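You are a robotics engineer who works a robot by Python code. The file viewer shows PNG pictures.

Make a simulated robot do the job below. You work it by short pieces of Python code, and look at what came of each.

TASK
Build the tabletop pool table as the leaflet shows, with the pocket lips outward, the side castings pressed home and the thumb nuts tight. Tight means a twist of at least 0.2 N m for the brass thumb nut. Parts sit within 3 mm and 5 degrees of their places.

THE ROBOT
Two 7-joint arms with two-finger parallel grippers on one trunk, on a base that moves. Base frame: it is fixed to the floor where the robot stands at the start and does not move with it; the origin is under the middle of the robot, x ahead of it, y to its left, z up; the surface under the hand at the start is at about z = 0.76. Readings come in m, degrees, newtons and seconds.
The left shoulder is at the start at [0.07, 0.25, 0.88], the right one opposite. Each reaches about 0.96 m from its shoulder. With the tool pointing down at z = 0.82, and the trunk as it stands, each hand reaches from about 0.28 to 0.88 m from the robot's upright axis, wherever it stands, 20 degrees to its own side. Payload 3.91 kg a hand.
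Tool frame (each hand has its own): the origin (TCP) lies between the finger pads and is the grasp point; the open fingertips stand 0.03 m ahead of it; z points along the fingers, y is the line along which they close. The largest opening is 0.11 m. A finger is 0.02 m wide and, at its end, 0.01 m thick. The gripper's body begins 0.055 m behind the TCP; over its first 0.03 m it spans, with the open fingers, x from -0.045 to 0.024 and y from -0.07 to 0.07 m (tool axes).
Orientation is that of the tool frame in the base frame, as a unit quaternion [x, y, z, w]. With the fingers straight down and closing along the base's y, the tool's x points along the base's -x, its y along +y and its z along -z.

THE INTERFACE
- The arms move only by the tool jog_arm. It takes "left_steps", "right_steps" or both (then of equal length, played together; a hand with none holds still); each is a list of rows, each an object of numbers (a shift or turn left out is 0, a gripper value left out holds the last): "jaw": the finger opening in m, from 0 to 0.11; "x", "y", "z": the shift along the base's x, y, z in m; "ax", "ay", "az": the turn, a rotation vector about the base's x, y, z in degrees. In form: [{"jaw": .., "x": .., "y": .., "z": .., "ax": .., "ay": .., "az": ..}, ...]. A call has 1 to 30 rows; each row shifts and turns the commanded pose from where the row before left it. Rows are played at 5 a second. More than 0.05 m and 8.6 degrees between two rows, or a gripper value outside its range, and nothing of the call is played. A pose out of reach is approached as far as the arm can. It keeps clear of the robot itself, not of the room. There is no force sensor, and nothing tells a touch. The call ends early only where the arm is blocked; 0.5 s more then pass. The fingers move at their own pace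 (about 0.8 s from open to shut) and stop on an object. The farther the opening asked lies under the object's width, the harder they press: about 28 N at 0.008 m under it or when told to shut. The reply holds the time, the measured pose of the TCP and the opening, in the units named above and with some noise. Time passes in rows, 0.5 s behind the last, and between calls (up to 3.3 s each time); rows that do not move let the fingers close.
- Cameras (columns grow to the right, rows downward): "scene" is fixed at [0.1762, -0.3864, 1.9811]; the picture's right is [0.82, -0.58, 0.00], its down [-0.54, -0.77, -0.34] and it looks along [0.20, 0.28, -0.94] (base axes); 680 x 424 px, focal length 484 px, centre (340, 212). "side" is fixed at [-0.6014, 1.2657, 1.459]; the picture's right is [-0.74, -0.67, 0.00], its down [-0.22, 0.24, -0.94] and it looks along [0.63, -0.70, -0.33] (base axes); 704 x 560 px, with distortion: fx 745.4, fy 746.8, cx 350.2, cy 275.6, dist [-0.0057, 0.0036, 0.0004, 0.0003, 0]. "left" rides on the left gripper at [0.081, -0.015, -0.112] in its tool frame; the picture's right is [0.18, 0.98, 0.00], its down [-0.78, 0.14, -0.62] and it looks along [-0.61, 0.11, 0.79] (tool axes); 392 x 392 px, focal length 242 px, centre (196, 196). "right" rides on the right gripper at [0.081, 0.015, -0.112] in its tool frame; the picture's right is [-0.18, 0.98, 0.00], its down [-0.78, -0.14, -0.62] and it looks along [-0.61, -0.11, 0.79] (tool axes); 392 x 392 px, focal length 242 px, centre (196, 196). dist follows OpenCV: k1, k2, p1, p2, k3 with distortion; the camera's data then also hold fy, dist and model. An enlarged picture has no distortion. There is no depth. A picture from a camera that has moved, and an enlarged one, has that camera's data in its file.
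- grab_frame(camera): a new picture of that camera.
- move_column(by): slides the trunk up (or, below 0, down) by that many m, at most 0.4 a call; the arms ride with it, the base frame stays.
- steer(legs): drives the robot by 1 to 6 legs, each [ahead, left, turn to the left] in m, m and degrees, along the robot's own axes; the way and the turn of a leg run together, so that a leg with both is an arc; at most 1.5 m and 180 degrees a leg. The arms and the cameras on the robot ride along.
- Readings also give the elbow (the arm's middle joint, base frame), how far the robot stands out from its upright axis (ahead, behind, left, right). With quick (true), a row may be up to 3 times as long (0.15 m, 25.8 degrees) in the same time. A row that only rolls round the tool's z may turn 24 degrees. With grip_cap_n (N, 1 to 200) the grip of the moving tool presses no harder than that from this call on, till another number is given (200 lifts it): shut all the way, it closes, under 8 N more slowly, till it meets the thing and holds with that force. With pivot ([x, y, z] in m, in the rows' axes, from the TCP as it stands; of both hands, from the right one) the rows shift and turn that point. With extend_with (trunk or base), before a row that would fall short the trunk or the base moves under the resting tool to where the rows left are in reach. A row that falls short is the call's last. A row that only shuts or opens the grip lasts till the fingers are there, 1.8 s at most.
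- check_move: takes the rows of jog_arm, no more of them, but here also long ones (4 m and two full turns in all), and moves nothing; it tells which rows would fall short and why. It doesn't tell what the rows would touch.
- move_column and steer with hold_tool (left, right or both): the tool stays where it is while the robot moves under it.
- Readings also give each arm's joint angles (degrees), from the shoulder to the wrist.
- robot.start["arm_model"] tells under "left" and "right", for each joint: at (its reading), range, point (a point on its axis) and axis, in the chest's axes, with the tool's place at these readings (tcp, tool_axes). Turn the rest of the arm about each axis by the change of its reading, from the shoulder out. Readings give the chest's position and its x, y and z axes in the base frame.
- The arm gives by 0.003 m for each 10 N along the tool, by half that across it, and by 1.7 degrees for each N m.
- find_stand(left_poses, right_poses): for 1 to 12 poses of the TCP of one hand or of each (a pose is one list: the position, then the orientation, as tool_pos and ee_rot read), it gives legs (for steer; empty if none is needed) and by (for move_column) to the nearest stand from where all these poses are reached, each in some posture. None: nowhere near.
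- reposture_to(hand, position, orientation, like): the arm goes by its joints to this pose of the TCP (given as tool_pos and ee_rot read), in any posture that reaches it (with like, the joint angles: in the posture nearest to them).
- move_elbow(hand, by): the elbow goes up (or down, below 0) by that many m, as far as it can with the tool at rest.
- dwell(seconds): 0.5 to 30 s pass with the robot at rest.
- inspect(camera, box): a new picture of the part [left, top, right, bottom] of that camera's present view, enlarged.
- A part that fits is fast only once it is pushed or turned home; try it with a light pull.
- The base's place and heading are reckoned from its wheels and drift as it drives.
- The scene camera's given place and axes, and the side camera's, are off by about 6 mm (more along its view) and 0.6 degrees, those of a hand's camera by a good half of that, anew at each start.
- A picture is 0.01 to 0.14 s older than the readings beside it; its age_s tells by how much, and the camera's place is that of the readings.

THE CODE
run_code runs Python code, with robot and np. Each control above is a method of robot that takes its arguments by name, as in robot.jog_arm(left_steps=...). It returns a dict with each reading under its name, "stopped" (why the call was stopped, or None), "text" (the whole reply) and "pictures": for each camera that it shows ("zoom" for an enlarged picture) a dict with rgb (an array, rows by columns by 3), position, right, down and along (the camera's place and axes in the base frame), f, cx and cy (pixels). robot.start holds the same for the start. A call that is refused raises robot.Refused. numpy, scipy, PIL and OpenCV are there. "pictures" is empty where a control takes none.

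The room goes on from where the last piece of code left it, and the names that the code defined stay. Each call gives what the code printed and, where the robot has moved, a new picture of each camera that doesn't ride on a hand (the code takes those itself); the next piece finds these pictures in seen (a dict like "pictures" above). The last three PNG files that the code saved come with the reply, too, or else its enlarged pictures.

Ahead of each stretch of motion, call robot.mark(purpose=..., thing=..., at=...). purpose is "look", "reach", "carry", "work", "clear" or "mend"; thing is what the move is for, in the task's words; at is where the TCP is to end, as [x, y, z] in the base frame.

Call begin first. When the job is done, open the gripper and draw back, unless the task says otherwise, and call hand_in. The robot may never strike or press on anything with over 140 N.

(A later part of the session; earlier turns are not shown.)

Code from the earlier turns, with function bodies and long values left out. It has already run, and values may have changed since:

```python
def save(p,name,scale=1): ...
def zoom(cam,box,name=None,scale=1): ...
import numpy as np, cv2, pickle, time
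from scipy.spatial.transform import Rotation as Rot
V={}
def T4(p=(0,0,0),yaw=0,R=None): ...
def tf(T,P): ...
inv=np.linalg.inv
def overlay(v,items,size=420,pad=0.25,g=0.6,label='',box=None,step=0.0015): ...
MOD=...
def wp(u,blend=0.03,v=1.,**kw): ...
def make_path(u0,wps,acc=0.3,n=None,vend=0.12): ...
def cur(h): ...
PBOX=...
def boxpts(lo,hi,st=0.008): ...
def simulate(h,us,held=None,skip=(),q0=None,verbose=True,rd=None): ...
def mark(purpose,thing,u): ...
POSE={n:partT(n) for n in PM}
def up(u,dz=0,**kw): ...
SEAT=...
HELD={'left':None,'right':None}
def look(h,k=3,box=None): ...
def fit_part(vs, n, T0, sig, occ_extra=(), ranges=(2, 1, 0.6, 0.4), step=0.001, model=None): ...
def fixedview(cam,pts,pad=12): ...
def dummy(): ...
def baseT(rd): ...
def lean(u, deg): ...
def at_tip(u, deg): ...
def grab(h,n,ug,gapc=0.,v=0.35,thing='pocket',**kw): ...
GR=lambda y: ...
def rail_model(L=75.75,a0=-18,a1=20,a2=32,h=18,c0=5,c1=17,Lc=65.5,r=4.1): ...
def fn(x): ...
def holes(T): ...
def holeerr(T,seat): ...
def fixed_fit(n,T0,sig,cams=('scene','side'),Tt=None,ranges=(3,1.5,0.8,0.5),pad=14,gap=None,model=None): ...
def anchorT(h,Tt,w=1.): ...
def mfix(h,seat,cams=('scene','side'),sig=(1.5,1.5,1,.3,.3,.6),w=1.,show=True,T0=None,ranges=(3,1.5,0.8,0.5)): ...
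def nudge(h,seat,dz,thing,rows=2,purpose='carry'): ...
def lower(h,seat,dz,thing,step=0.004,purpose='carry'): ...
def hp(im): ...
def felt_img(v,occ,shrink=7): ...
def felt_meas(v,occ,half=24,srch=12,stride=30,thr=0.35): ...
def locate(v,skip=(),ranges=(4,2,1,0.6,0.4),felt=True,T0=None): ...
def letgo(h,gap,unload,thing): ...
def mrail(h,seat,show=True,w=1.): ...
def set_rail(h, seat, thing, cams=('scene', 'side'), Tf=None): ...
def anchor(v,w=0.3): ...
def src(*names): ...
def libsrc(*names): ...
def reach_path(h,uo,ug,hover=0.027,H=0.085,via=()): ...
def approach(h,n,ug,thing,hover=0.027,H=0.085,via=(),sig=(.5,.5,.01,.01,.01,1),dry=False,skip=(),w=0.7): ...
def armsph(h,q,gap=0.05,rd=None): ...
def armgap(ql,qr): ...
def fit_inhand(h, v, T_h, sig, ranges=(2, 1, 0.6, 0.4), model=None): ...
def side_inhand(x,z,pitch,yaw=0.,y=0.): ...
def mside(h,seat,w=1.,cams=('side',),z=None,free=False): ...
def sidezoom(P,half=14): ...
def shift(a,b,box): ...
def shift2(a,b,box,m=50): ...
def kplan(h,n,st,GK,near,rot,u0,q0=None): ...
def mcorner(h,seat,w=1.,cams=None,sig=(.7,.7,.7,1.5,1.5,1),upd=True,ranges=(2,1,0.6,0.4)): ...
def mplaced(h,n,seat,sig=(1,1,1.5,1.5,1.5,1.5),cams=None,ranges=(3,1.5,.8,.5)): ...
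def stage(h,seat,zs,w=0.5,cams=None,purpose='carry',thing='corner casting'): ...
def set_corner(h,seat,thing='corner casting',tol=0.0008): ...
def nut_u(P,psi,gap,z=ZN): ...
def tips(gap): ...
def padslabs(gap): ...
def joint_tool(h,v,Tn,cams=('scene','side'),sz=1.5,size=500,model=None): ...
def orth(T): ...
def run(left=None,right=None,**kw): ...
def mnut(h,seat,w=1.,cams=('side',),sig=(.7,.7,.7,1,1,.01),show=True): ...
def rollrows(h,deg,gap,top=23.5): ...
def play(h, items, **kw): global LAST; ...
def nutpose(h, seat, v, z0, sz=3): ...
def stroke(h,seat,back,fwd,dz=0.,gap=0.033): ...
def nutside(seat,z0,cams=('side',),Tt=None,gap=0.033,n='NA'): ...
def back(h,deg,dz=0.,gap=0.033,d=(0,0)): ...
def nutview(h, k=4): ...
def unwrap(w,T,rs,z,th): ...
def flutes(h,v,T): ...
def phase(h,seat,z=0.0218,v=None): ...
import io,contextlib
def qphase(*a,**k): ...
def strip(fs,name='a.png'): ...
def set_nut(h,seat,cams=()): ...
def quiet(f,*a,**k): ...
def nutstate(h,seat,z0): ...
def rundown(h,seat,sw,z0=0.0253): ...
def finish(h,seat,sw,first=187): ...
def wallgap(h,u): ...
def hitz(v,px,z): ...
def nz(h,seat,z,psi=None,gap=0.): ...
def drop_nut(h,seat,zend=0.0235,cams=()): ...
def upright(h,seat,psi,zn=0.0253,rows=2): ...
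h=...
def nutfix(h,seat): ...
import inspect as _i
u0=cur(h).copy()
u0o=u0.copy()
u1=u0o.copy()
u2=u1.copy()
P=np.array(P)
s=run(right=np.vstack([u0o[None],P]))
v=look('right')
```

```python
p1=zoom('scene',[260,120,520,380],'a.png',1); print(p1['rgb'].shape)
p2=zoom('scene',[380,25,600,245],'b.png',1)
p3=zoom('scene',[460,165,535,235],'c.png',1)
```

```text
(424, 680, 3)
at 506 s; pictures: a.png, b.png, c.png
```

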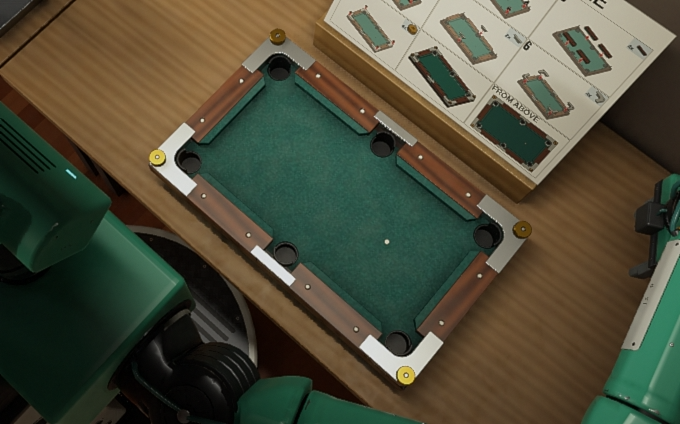

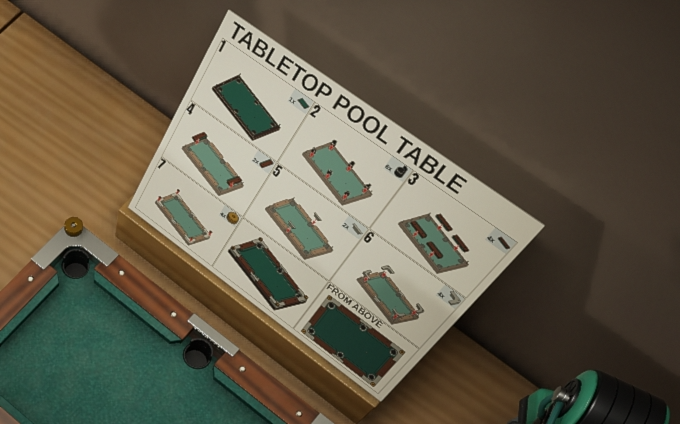

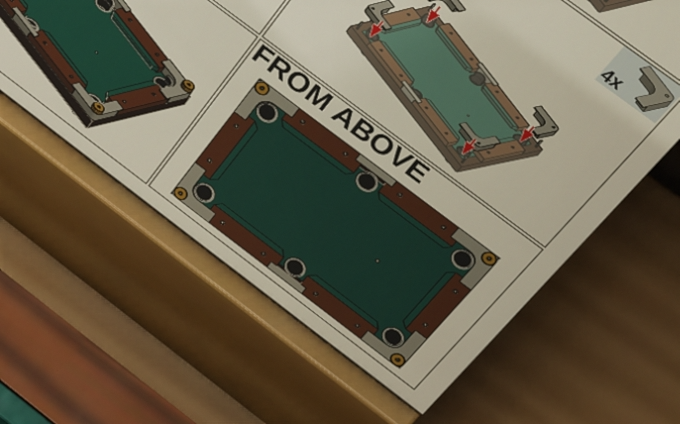

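```python
MAP=dict(PB='Pnl',PF='Pfr',PC='Pnr',PA='Pnm',PD='Pfl',PE='Pfm',RC='Rfl',RE='Rfr',RB='Rnl',RF='Rnr',RA='Rl',RD='Rr',SA='Sf',SB='Sn',KA='Kfl',KB='Knl',KC='Knr',KD='Kfr',NA='Nnl',NC='Nnr',NB='Nfl',ND='Nfr')
print(list(SEAT.keys()))
RES={}
for n,sn in MAP.items():
    try:
        b=io.StringIO()
        with contextlib.redirect_stdout(b):
            sig=(2,2,.3,.3,.3,3) if n[0]!='N' else (2,2,.3,.01,.01,.01)
            T,it,vs=fixed_fit(n,POSE[n],sig,cams=('scene',))
        RES[n]=T
        D=inv(SEAT[sn])@T
        e=(T[:3,3]-SEAT[sn][:3,3])*1e3; rv=Rot.from_matrix(T[:3,:3]@SEAT[sn][:3,:3].T).as_rotvec(degrees=True)
        print(n,sn,'mm',e.round(1),'deg',rv.round(1))
    except Exception as ex:
        print(n,'err',repr(ex))
dummy()
```

```text
['Pfl', 'Pfm', 'Pfr', 'Pnl', 'Pnm', 'Pnr', 'Rfl', 'Rfr', 'Rnl', 'Rnr', 'Rl', 'Rr', 'Sf', 'Sn', 'Kfl', 'Knl', 'Knr', 'Kfr', 'Nfl', 'Nfr', 'Nnl', 'Nnr']
PB Pnl mm [ 1.  -0.7  0. ] deg [-0.2 -0.1  0.9]
PF Pfr mm [-0.5 -0.1  0. ] deg [ 0.2  0.1 -0. ]
PC Pnr mm [0.  1.2 0. ] deg [0.1 0.  0.4]
PA Pnm mm [-0.7  0.1 -0. ] deg [0.3 0.3 0.8]
PD Pfl mm [ 0.3 -1.   0. ] deg [-0.1  0.  -3.6]
PE Pfm mm [-0.3 -0.2  0.1] deg [-0.1  0.1  1.6]
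RC Rfl mm [ 0.1 -0.1 -0.2] deg [ 0.1 -0.1 -0.2]
RE Rfr mm [-0.6 -0.2 -0.1] deg [ 0.  -0.2  0. ]
RB Rnl mm [-0.7 -0.1 -0.4] deg [-0.1  0.3  0. ]
RF Rnr mm [-0.5 -0.4 -0.4] deg [0.  0.2 0.1]
RA Rl mm [ 0.1 -0.1 -0.1] deg [ 0.  -0.2  0. ]
RD Rr mm [-0.3  0.3 -0.4] deg [ 0.2 -0.1 -0.1]
SA Sf mm [-0.3 -0.6 -0.1] deg [-0.1  0.2  0.1]
SB Sn mm [-0.1 -0.7 -0. ] deg [0.  0.3 0.2]
KA Kfl mm [-1.  -0.4 -0.2] deg [-0.3  0.1 -0.4]
KB Knl mm [-0.6 -0.7 -0. ] deg [-0.2  0.2  0.1]
KC Knr mm [ 0.2  0.2 -0.1] deg [ 0.1  0.4 -0.3]
KD Kfr mm [-1.4 -0.3 -0.1] deg [-0.1  0.  -0.1]
NA Nnl mm [ 0.   0.2 -0.2] deg [-0. -0. -0.]
NC Nnr mm [-0.2 -0.2 -0.2] deg [-0.  0.  0.]
NB Nfl mm [-0.  -0.2 -0.2] deg [ 0. -0. -0.]
ND Nfr mm [-0.3 -0.3 -0.2] deg [-0. -0. -0.]
at 506 s; pictures: z.png
```

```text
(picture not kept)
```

```python
for n in ['PB','PF','PC','PA','PD','PE']:
    sn=MAP[n]; T=POSE[n]
    print(n,'stored',((T[:3,3]-SEAT[sn][:3,3])*1e3).round(1),Rot.from_matrix(T[:3,:3]@SEAT[sn][:3,:3].T).as_rotvec(degrees=True).round(1))
n='PD'; sn='Pfl'
for d in [-6,-3,0,3,6]:
    T0=SEAT[sn]@T4([0,0,0],d)
    b=io.StringIO()
    with contextlib.redirect_stdout(b):
        T,it,vs=fixed_fit(n,T0,(2,2,.3,.3,.3,8),cams=('scene',))
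    print(d,((T[:3,3]-SEAT[sn][:3,3])*1e3).round(1),Rot.from_matrix(T[:3,:3]@SEAT[sn][:3,:3].T).as_rotvec(degrees=True).round(1))
print(type(it), len(it) if hasattr(it,'__len__') else None, vs[0].keys())
p=zoom('scene',[330,140,378,180]); 
im=(255*(p['rgb']/255.)**0.5).astype(np.uint8); save(im,'a.png',1.5)
try:
    o=overlay(vs[0],it,size=800); save(o,'b.png') if not hasattr(o,'save') else o.save('b.png')
except Exception as ex: print(repr(ex))
```

```text
PB stored [ 0.9 -0.6  0. ] [0.  0.  0.7]
PF stored [0.6 0.4 0. ] [ 0.   0.  -0.5]
PC stored [0.6 1.  0. ] [0.  0.  0.2]
PA stored [-0.4 -0.6  0. ] [0.  0.  0.4]
PD stored [ 0.7 -0.3  0. ] [ 0.  0. -0.]
PE stored [0.5 0.2 0. ] [0.  0.  0.5]
-6 [ 0.2 -1.   0. ] [-0.1  0.  -4. ]
-3 [ 0.2 -1.   0. ] [-0.1  0.  -4. ]
0 [ 0.2 -1.   0. ] [-0.1  0.  -3.9]
3 [ 0.2 -1.   0. ] [-0.2  0.  -3.9]
6 [-1.6 -0.6 -0. ] [ 0.  -0.   4.5]
<class 'list'> 1 dict_keys(['cam', 'rgb', 'pos', 'R', 'f', 'cx', 'cy', 'sd', 'last', 'pos0', 'R0', 'rd', 'mask', 'sq'])
at 506 s; pictures: a.png, b.png
```

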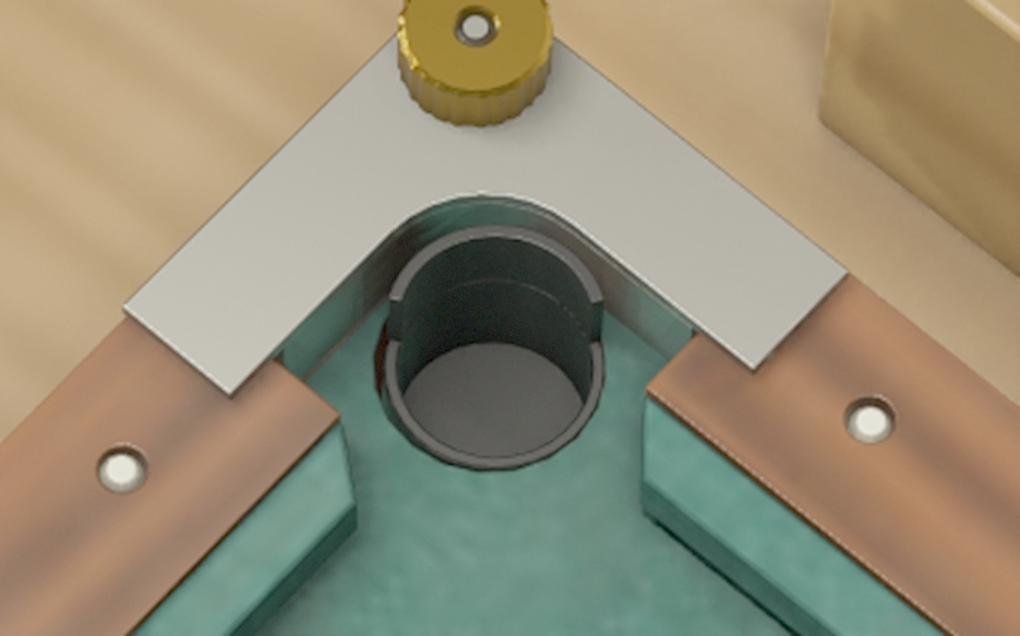

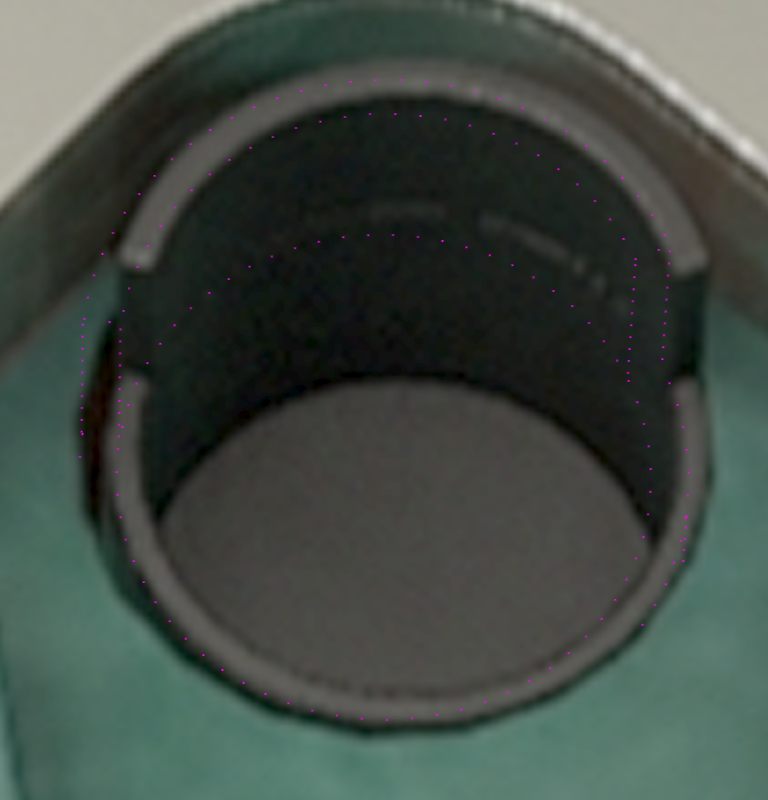

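```python
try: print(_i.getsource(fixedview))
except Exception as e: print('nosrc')
print(PBOX['P'], SEAT['Pfl'].round(4), SEAT['Kfl'].round(4))
vl=robot.grab_frame(camera='left')['pictures']['left']; save(vl,'a.png',2)
vr=robot.grab_frame(camera='right')['pictures']['right']; save(vr,'b.png',2)
print(type(MOD['P']), MOD['P'].keys() if hasattr(MOD['P'],'keys') else len(MOD['P']))
```

```text
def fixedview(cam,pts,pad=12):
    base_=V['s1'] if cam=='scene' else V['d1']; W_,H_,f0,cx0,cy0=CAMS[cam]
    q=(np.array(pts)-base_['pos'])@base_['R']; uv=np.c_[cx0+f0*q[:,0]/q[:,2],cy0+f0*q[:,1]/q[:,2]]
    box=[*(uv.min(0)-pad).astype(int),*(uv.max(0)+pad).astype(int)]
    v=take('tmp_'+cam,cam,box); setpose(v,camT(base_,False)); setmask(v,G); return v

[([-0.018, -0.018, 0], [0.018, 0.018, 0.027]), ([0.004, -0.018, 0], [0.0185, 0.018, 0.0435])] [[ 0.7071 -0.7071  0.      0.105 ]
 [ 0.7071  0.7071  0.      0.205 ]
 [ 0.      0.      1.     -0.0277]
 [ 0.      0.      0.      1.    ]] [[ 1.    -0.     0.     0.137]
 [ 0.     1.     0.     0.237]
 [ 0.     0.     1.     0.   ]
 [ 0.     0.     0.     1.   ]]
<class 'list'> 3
at 506 s; pictures: a.png, b.png
```

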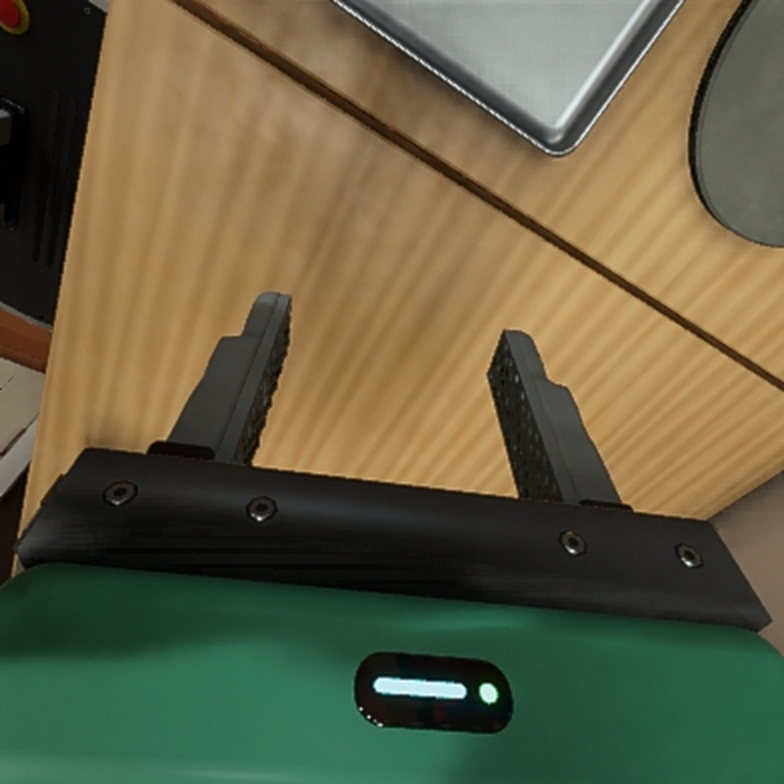

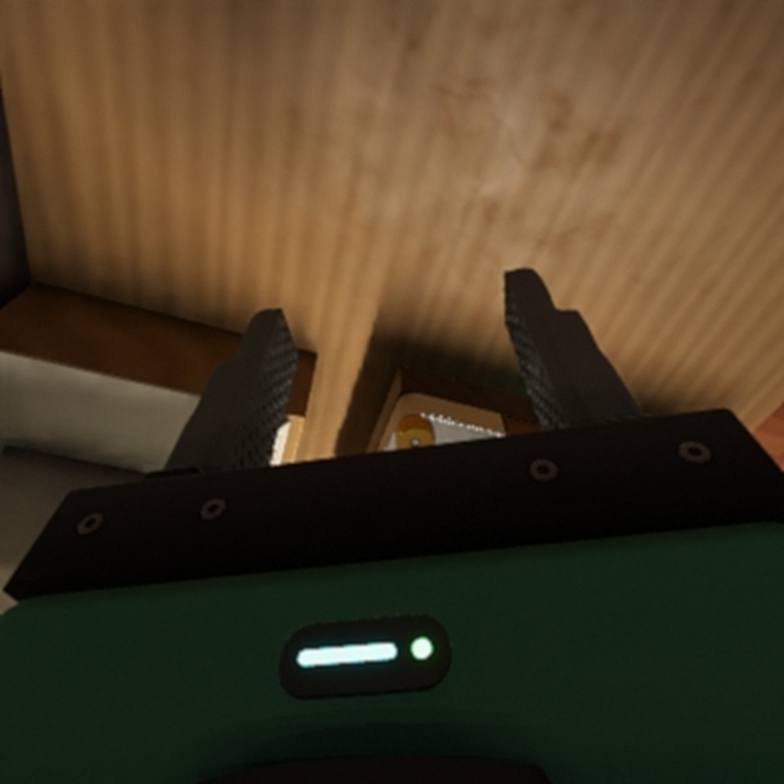

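```python
import cv2
def rect(sn,zloc,N=6,half=0.028,res=0.0001):
    S=SEAT[sn]; pts=tf(S,boxpts([-.02,-.02,.02],[.02,.02,.0435],0.05)); acc=None
    for k in range(N):
        with contextlib.redirect_stdout(io.StringIO()): v=fixedview('scene',pts,14)
        a=np.asarray(v['rgb']).astype(np.float32); acc=a if acc is None else acc+a
    acc/=N
    g=np.arange(-half,half,res)+res/2
    X,Y=np.meshgrid(-g,-g,indexing='ij')   # rows: x from + (top) to -, columns: y from + (left) to -
    Pw=tf(S,np.c_[X.ravel(),Y.ravel(),np.full(X.size,zloc)])
    q=(Pw-v['pos'])@v['R']; uv=np.c_[v['cx']+v['f']*q[:,0]/q[:,2],v['cy']+v['f']*q[:,1]/q[:,2]]
    im=cv2.remap(acc,(uv[:,0].reshape(X.shape)-0.5).astype(np.float32),(uv[:,1].reshape(X.shape)-0.5).astype(np.float32),cv2.INTER_CUBIC)
    return im,v
R_={}
for sn in ['Pfl','Pfm','Pfr','Pnl','Pnm','Pnr']:
    R_[sn],v=rect(sn,0.0435)
print(v['pos'],v['f'])
def gm(im): return (255*np.clip(im/255,0,1)**0.5).astype(np.uint8)
save(np.vstack([np.hstack([gm(R_[s]) for s in ['Pfl','Pfm','Pfr']]),np.hstack([gm(R_[s]) for s in ['Pnl','Pnm','Pnr']])]),'a.png')
save(gm(R_['Pfl']),'b.png',2)
```

```text
[-0.3239 -0.1423  1.1518] 2904.0
at 506 s; pictures: a.png, b.png
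```

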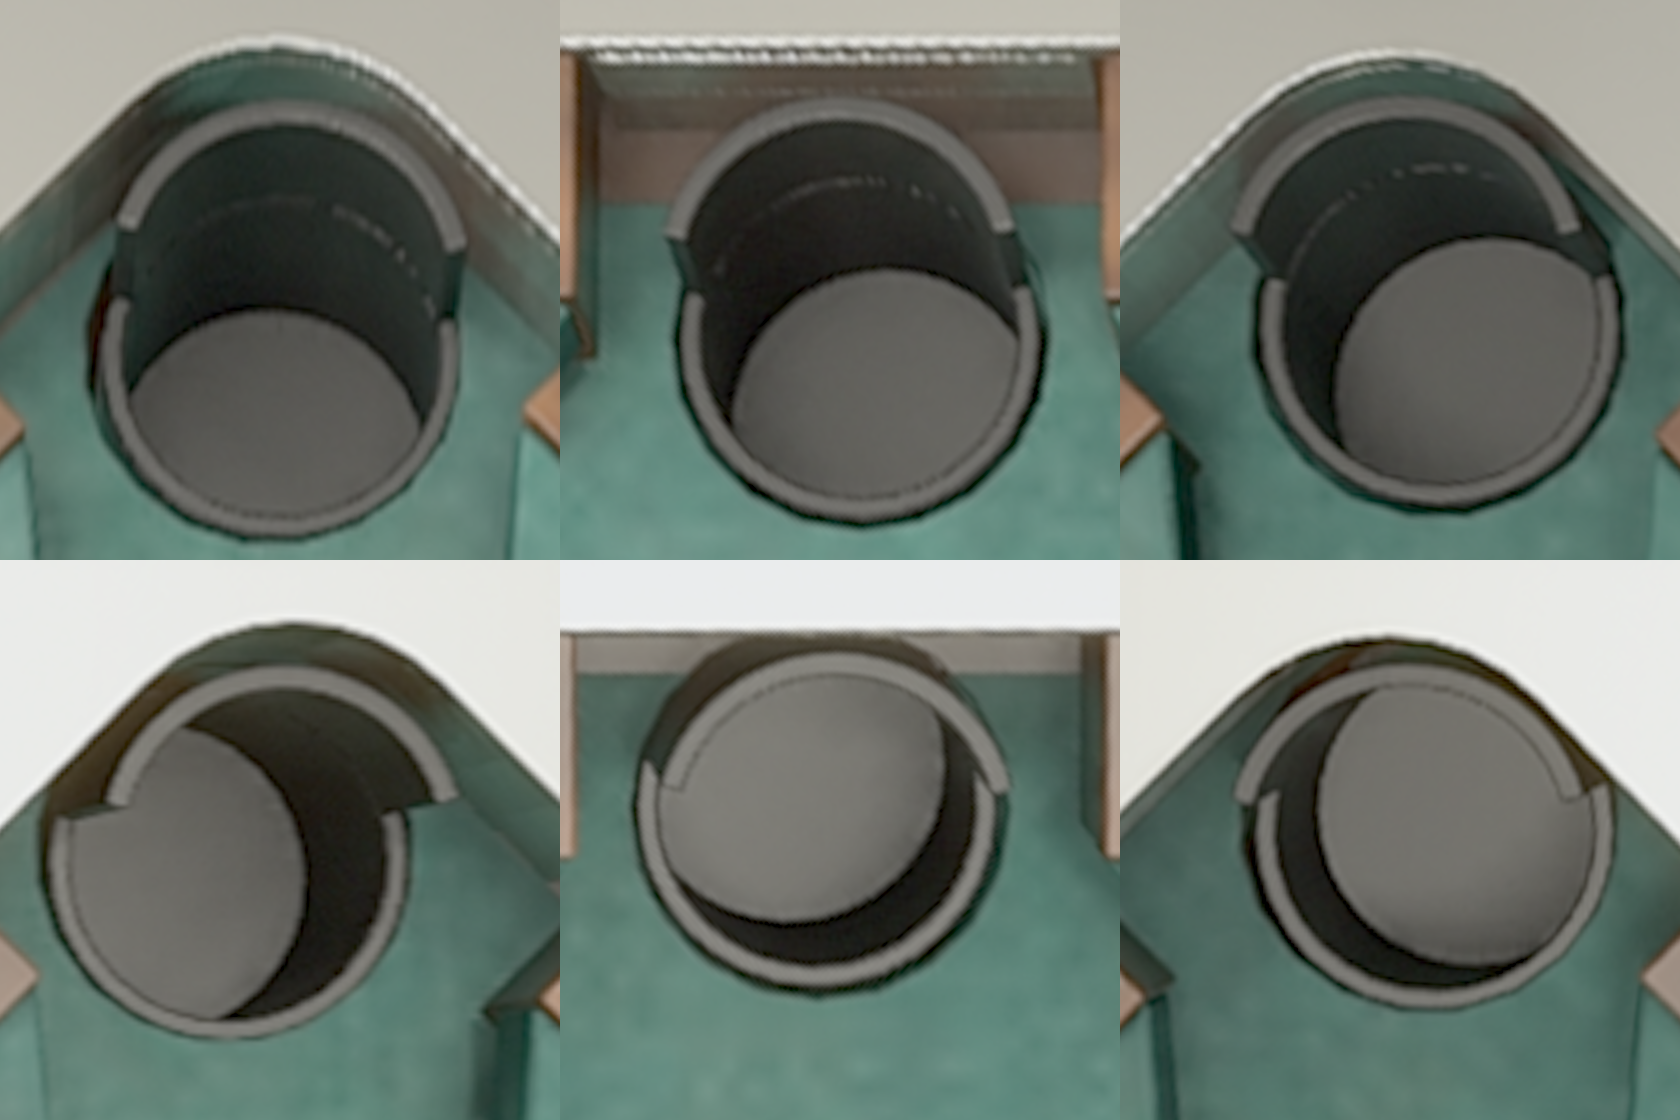

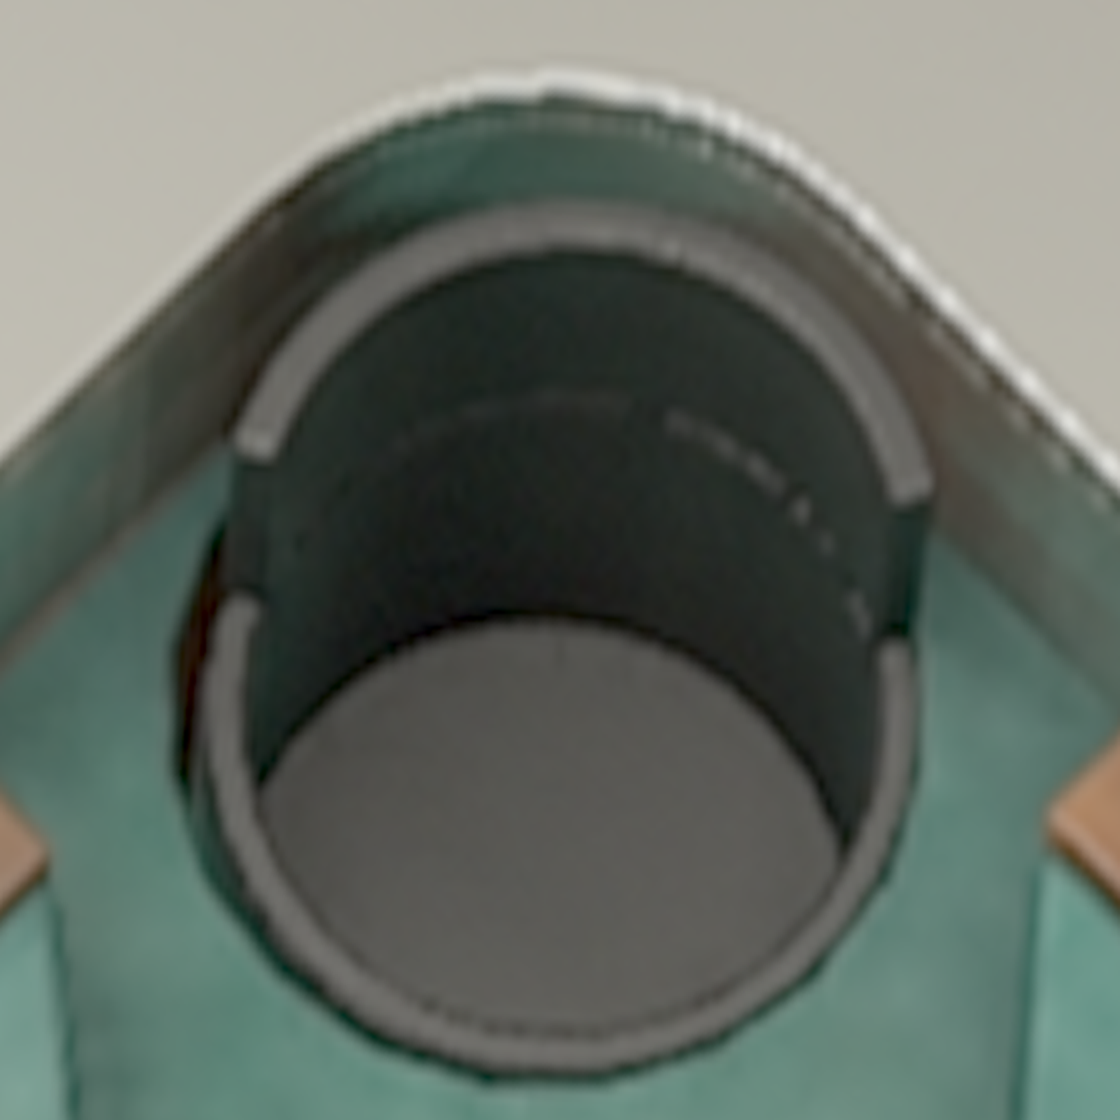

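```python
acc=None
for k in range(8):
    p=zoom('scene',[462,172,528,228]); a=p['rgb'].astype(np.float32); acc=a if acc is None else acc+a
acc/=8; save(gm(acc),'a.png',2)
print(p['f'],p['cx'],p['cy'])
print([k for k in V.keys()][:200])
```

```text
3666.4 -833.6 302.9
['s0', 'd0', 'l0', 'r0', 'd0b', 'l1', 'r1', 's1', 'd1', 'r11', 'r12', 'r13', 'r14', 'r15', 'r16', 'tmp_scene', 'tmp_side', 'r17', 'r18', 'r19', 'r20', 'l21', 'r22', 'r23', 'r24', 'r25', 'dd', 'dd2', 'ss', 'r26', 'r27', 'r28', 'r29', 'l30', 'l31', 'l32', 'l33', 'l34', 'l35', 'l36', 'l37', 'l38', 'l39', 'l40', 'l41', 'l42', 'l43', 'l44', 'l45', 'l46', 'l47', 'l48', 'r49', 'r50', 'r51', 'r52', 'r53', 'r54', 'l55', 'r56', 'r57', 'r58', 'r59', 'r60', 'r61', 'r62', 'r63', 'r64', 'l65', 'l66', 'l67', 'l68', 'l69', 'r70', 'r71', 'r72', 'r73', 'r74', 'r75', 'r76', 'r77', 'r78', 'r79', 'r80', 'r81', 'r82', 'r83', 'r84', 'r85', 'r86', 'r87', 'r88', 'r89', 'r90', 'r91', 'r92', 'r93', 'r94', 'r95', 'r96', 'r97', 'r98', 'r99', 'r100', 'r101', 'r102', 'r103', 'r104', 'r105', 'r106', 'r107', 'r108', 'l109', 'l110', 'l111', 'l112', 'l113', 'l114', 'l115', 'l116', 'l117', 'l118', 'l119', 'l120', 'l121', 'l122', 'l123', 'l124', 'l125', 'l126', 'l127', 'l128', 'l129', 'l130', 'l131', 'l132', 'l133', 'l134', 'l135', 'l136', 'l137', 'l138', 'l139', 'nz_left', 'l140', 'l141', 'l142', 'l143', 'l144', 'l145', 'r146', 'r147', 'r148', 'r149', 'r150', 'r151', 'r152', 'r153', 'r154', 'r155', 'r156', 'r157', 'r158', 'r159', 'r160', 'nz_right', 'r161', 'r162', 'r163', 'r164', 'l165', 'l166', 'l167', 'l168', 'l169', 'l170', 'l171', 'l172', 'l173', 'l174', 'l175', 'l176', 'l177', 'l178', 'l179', 'l180', 'l181', 'r182', 'r183', 'r184', 'r185', 'r186', 'r187', 'r188', 'r189', 'r190', 'r191', 'r192', 'r193', 'r194']
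at 506 s; pictures: a.png
```

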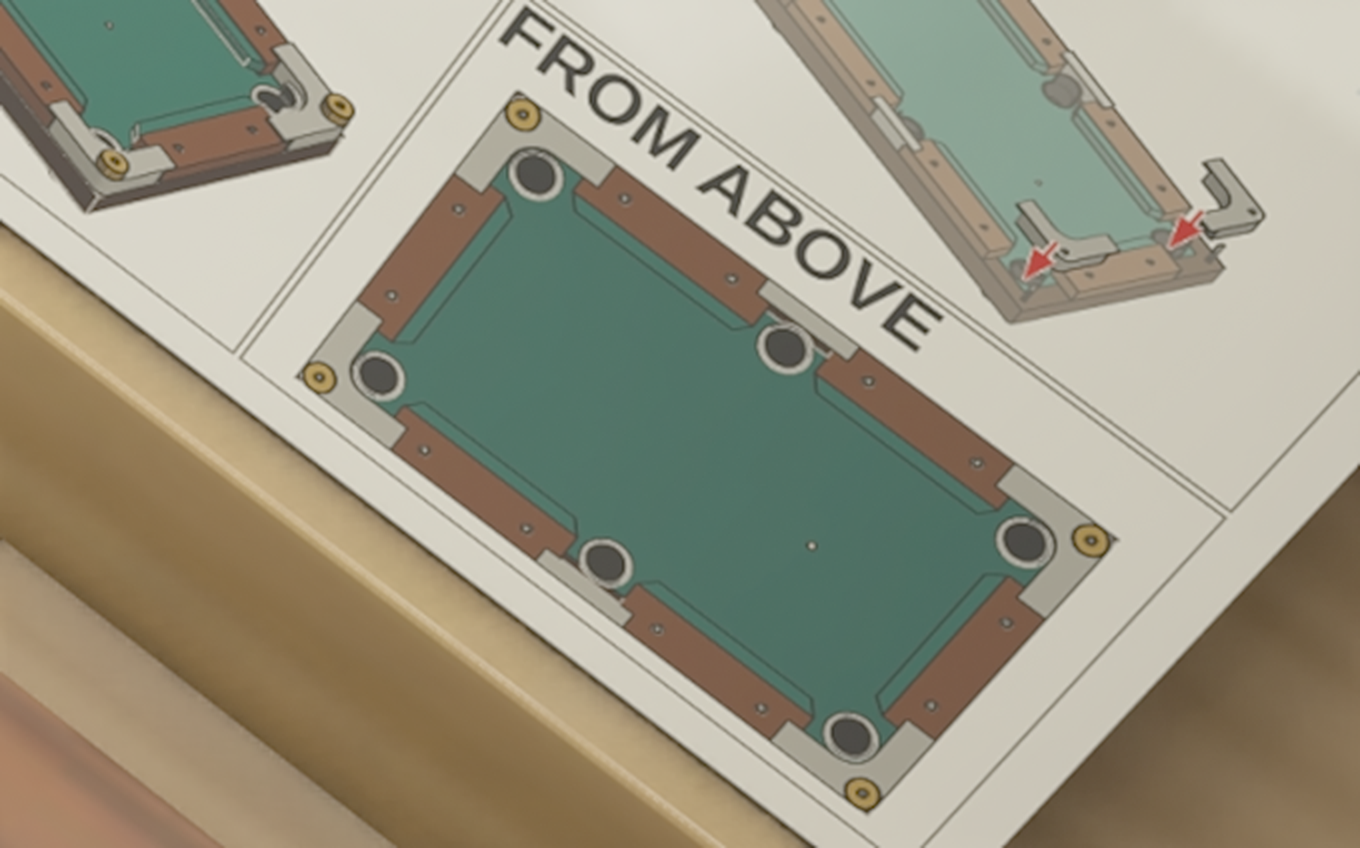

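```python
S=SEAT['Pfl']; c=tf(S,np.array([[0,0,0.035]]))[0]
tiles=[];names=[]
for k,v in V.items():
    if not (k[0] in 'lr' and k[1:].isdigit()): continue
    try:
        q=(c-v['pos'])@v['R']
        if q[2]<0.05 or q[2]>0.35: continue
        u_=v['cx']+v['f']*q[0]/q[2]; w_=v['cy']+v['f']*q[1]/q[2]; H_,W_=v['rgb'].shape[:2]
        if not(20<u_<W_-20 and 20<w_<H_-20): continue
        if 'mask' in v and not v['mask'][int(w_),int(u_)]: continue
        g=np.arange(-0.028,0.028,0.0002)+0.0001; X,Y=np.meshgrid(-g,-g,indexing='ij')
        Pw=tf(S,np.c_[X.ravel(),Y.ravel(),np.full(X.size,0.0435)]); q=(Pw-v['pos'])@v['R']; uv=np.c_[v['cx']+v['f']*q[:,0]/q[:,2],v['cy']+v['f']*q[:,1]/q[:,2]]
        im=cv2.remap(np.asarray(v['rgb']).astype(np.float32),(uv[:,0].reshape(X.shape)-0.5).astype(np.float32),(uv[:,1].reshape(X.shape)-0.5).astype(np.float32),cv2.INTER_CUBIC)
        im=np.ascontiguousarray(gm(im)); cv2.putText(im,k,(4,16),cv2.FONT_HERSHEY_SIMPLEX,0.5,(255,255,0),1); tiles.append(im); names.append(k)
    except Exception as ex: print(k,repr(ex))
print(names)
tiles=tiles[-30:]
while len(tiles)%6: tiles.append(np.zeros_like(tiles[0]))
save(np.vstack([np.hstack(tiles[i:i+6]) for i in range(0,len(tiles),6)]),'a.png')
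```

```text
['r0', 'r1', 'r11', 'l37', 'l38', 'l45', 'l55', 'l67', 'l68', 'l69', 'l123', 'l124', 'l125', 'l126', 'l127', 'l128', 'l168', 'l169', 'l170', 'l171', 'l172', 'l173', 'l174', 'l175', 'l176', 'l177', 'l178', 'l179', 'l180', 'l181']
at 506 s; pictures: a.png
```

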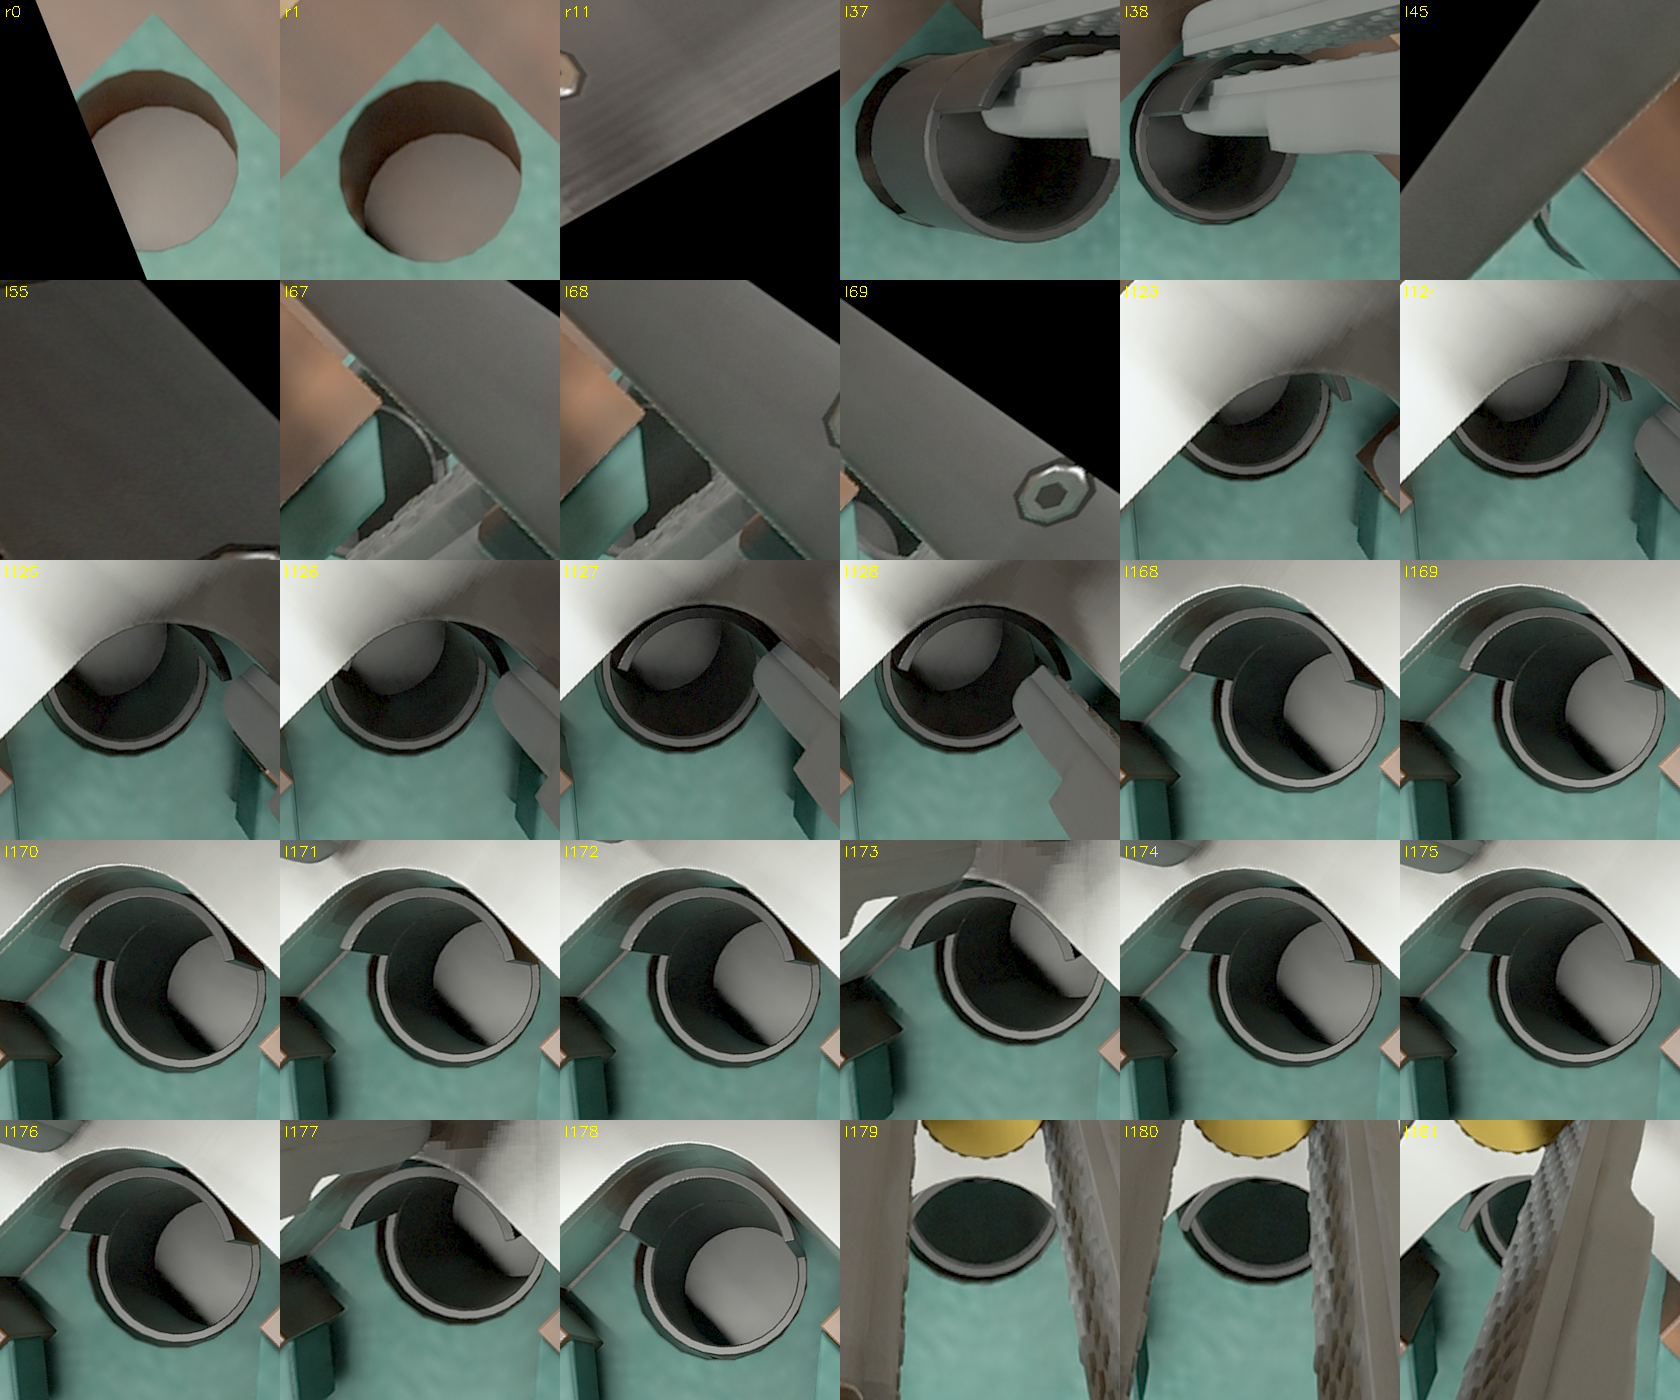

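```python
for k in ['l127','l128','l168','l170','l172','l174','l176','l178']:
    v=V[k]
    with contextlib.redirect_stdout(io.StringIO()):
        T,it=fit_part([v],'PD',RES['PD'],(1,1,.2,.2,.2,3),occ_extra=[],ranges=(1.5,0.8,0.5,0.3))
    print(k,((T[:3,3]-S[:3,3])*1e3).round(2),Rot.from_matrix(T[:3,:3]@S[:3,:3].T).as_rotvec(degrees=True).round(2))
v=V['l178']
g=np.arange(-0.024,0.024,0.00005)+0.000025; X,Y=np.meshgrid(-g,-g,indexing='ij')
out=[]
for k in ['l170','l178']:
    v=V[k]
    Pw=tf(S,np.c_[X.ravel(),Y.ravel(),np.full(X.size,0.0435)]); q=(Pw-v['pos'])@v['R']; uv=np.c_[v['cx']+v['f']*q[:,0]/q[:,2],v['cy']+v['f']*q[:,1]/q[:,2]]
    im=cv2.remap(np.asarray(v['rgb']).astype(np.float32),(uv[:,0].reshape(X.shape)-0.5).astype(np.float32),(uv[:,1].reshape(X.shape)-0.5).astype(np.float32),cv2.INTER_CUBIC); out.append(gm(im)[:600])
save(np.vstack(out),'a.png')
```

```text
Traceback (most recent call last):
  File "code229", line 4, in <module>
    T,it=fit_part([v],'PD',RES['PD'],(1,1,.2,.2,.2,3),occ_extra=[],ranges=(1.5,0.8,0.5,0.3))
         ~~~~~~~~^^^^^^^^^^^^^^^^^^^^^^^^^^^^^^^^^^^^^^^^^^^^^^^^^^^^^^^^^^^^^^^^^^^^^^^^^^^
  File "code226", line 3, in rect
    S=SEAT[sn]; pts=tf(S,boxpts([-.02,-.02,.02],[.02,.02,.0435],0.05)); acc=None
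      ~~~~^^^^
KeyError: -10.8
at 506 s; pictures: none, as the robot has not moved
```

```python
g=np.arange(-0.024,0.024,0.00005)+0.000025; X,Y=np.meshgrid(-g,-g,indexing='ij')
out=[]
for k in ['l170','l178']:
    v=V[k]
    Pw=tf(S,np.c_[X.ravel(),Y.ravel(),np.full(X.size,0.0435)]); q=(Pw-v['pos'])@v['R']; uv=np.c_[v['cx']+v['f']*q[:,0]/q[:,2],v['cy']+v['f']*q[:,1]/q[:,2]]
    im=cv2.remap(np.asarray(v['rgb']).astype(np.float32),(uv[:,0].reshape(X.shape)-0.5).astype(np.float32),(uv[:,1].reshape(X.shape)-0.5).astype(np.float32),cv2.INTER_CUBIC); out.append(gm(im)[50:550])
save(np.vstack(out),'a.png')
def avgzoom(cam,box,N=4):
    return np.mean([zoom(cam,box)['rgb'].astype(np.float32) for _ in range(N)],0)
t=[gm(avgzoom('scene',b)) for b in [[258,192,330,237],[400,315,472,360],[455,243,527,288],[320,132,392,177],[385,185,457,230],[322,255,394,300]]]
save(np.vstack([np.hstack(t[i:i+2]) for i in (0,2,4)]),'b.png')
```

```text
at 506 s; pictures: a.png, b.png
```

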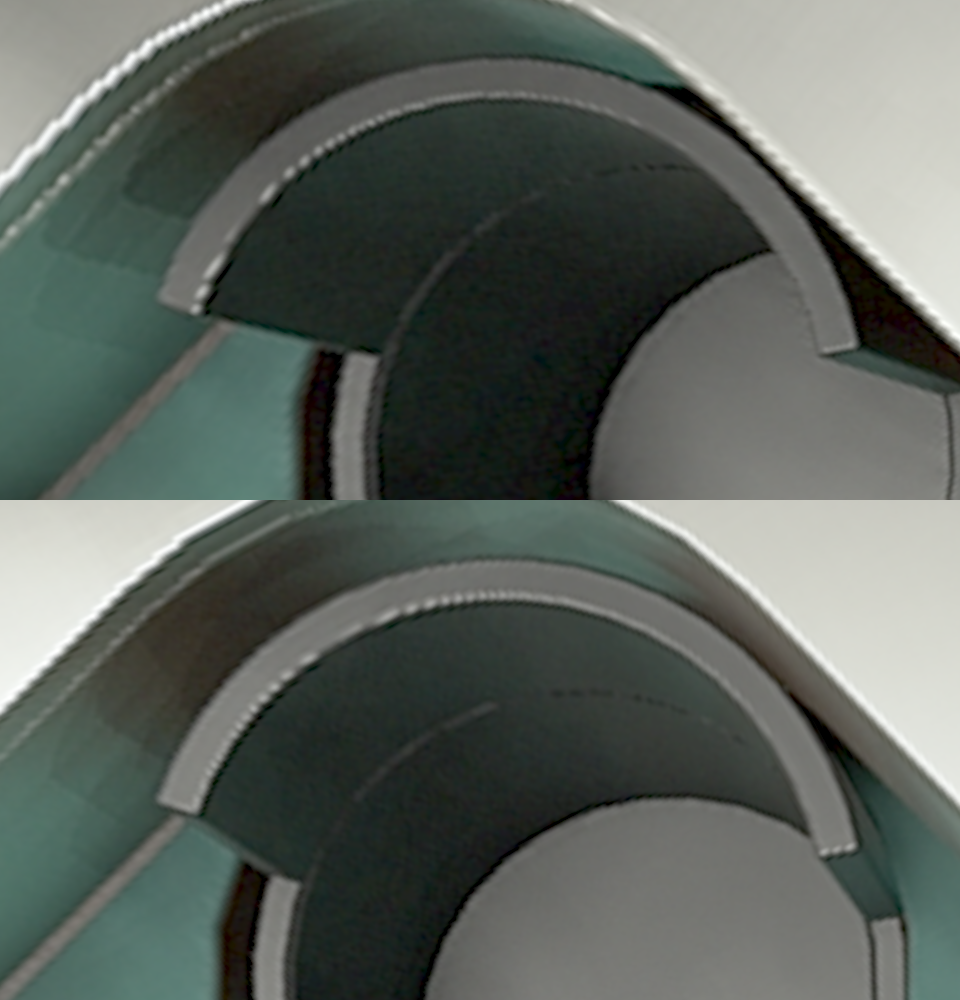

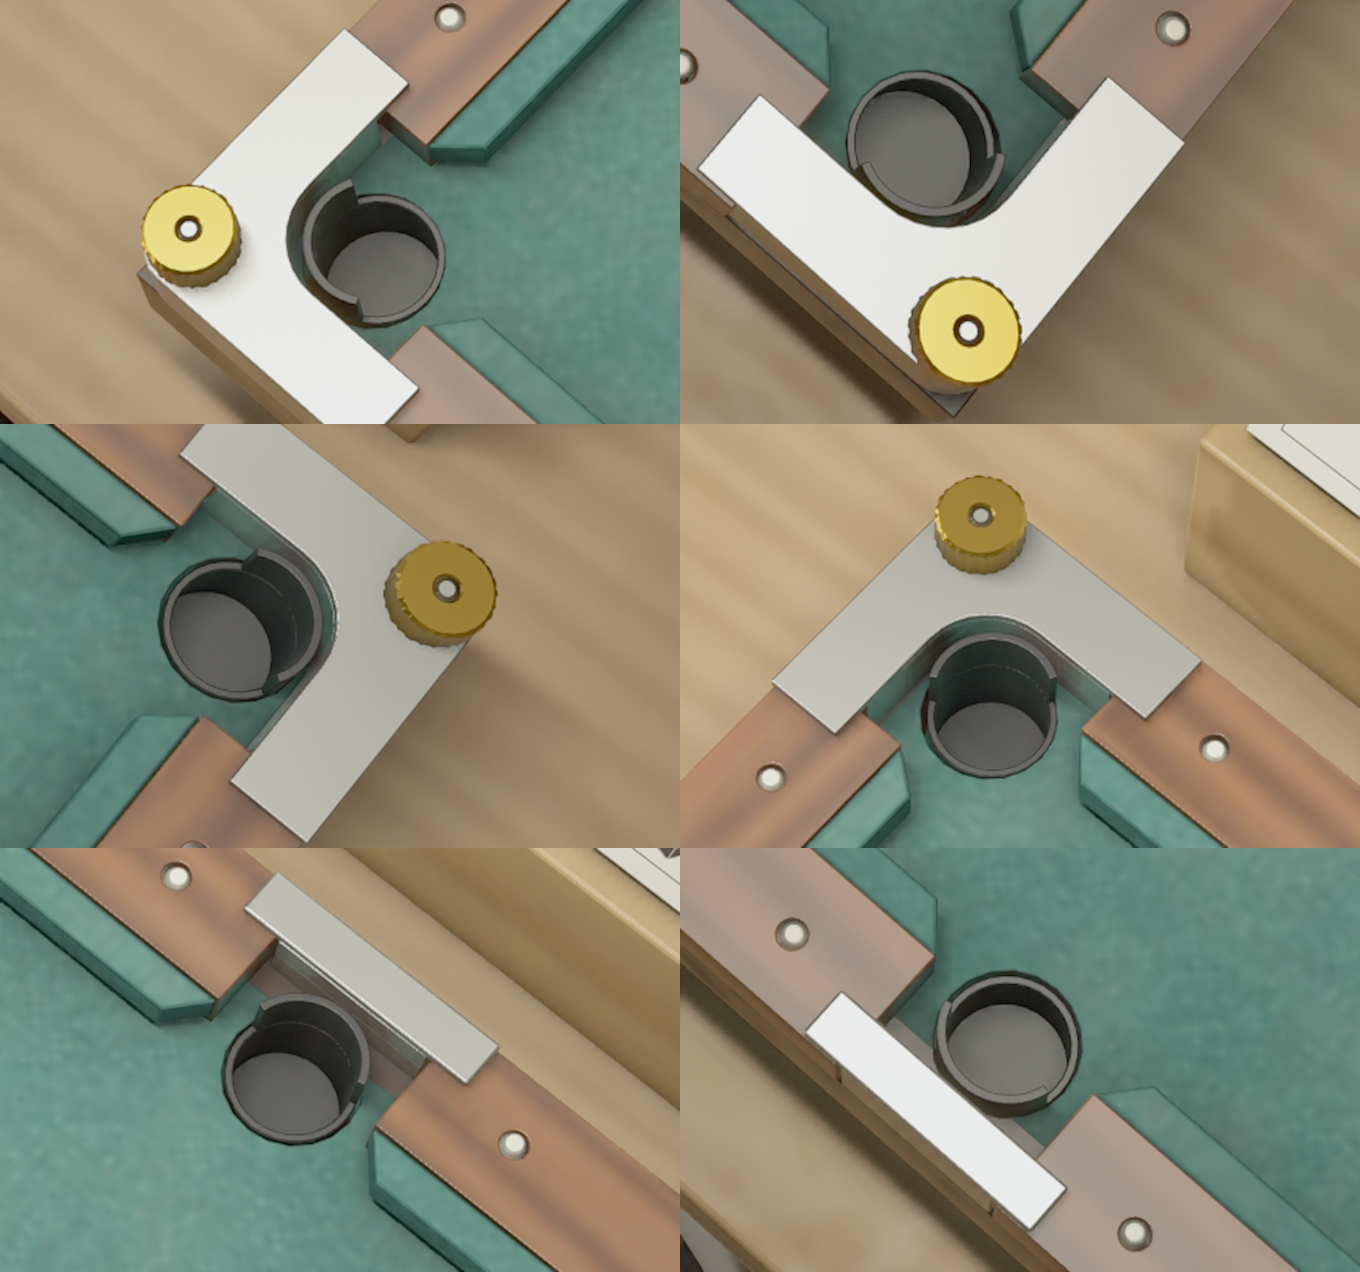

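```python
a0=robot.start['pictures']['scene']['rgb']; a1=robot.grab_frame(camera='scene')['pictures']['scene']['rgb']
b0=robot.start['pictures']['side']['rgb']; b1=robot.grab_frame(camera='side')['pictures']['side']['rgb']
save(np.hstack([a0,a1]),'a.png'); save(np.hstack([b0,b1]),'b.png')
```

```text
at 506 s; pictures: a.png, b.png
```

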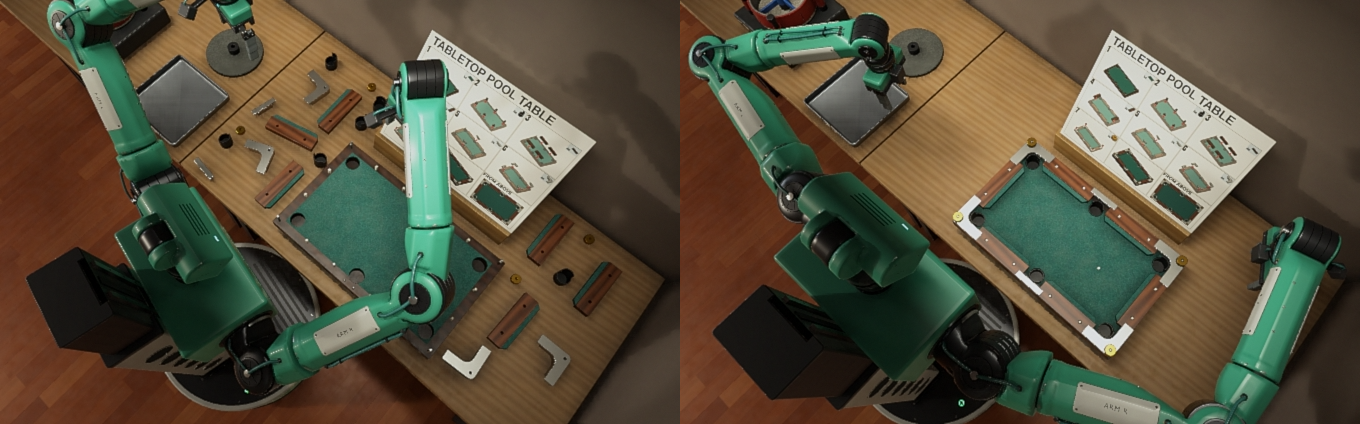

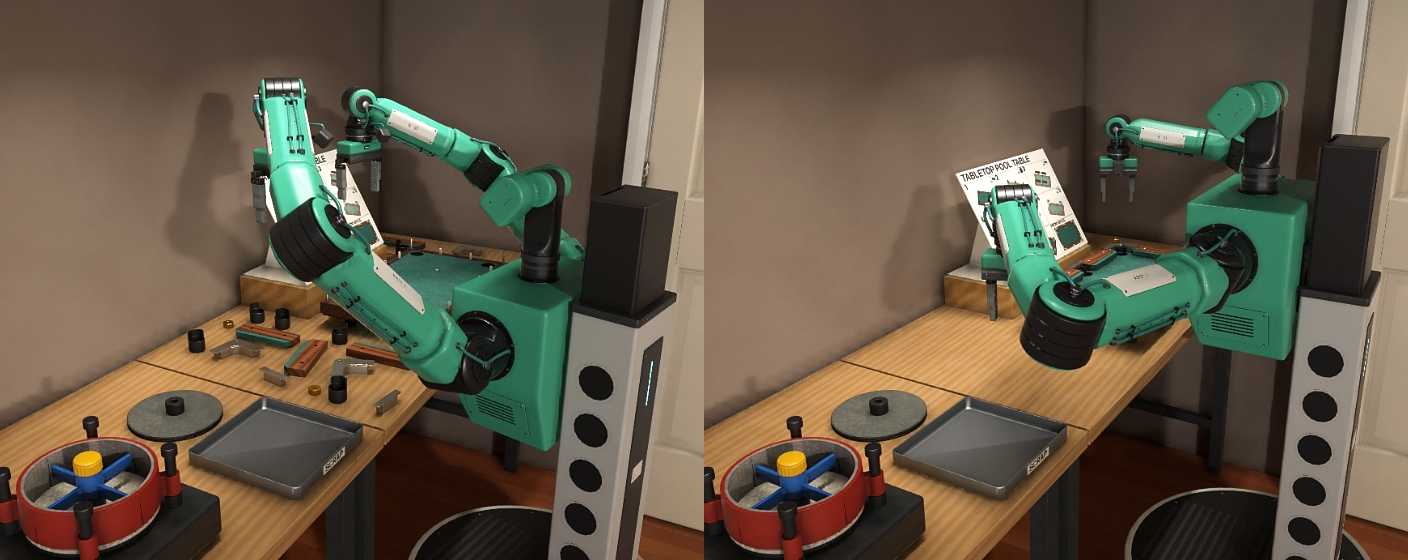

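Request:
hand_in()

```text
Handed in.
```

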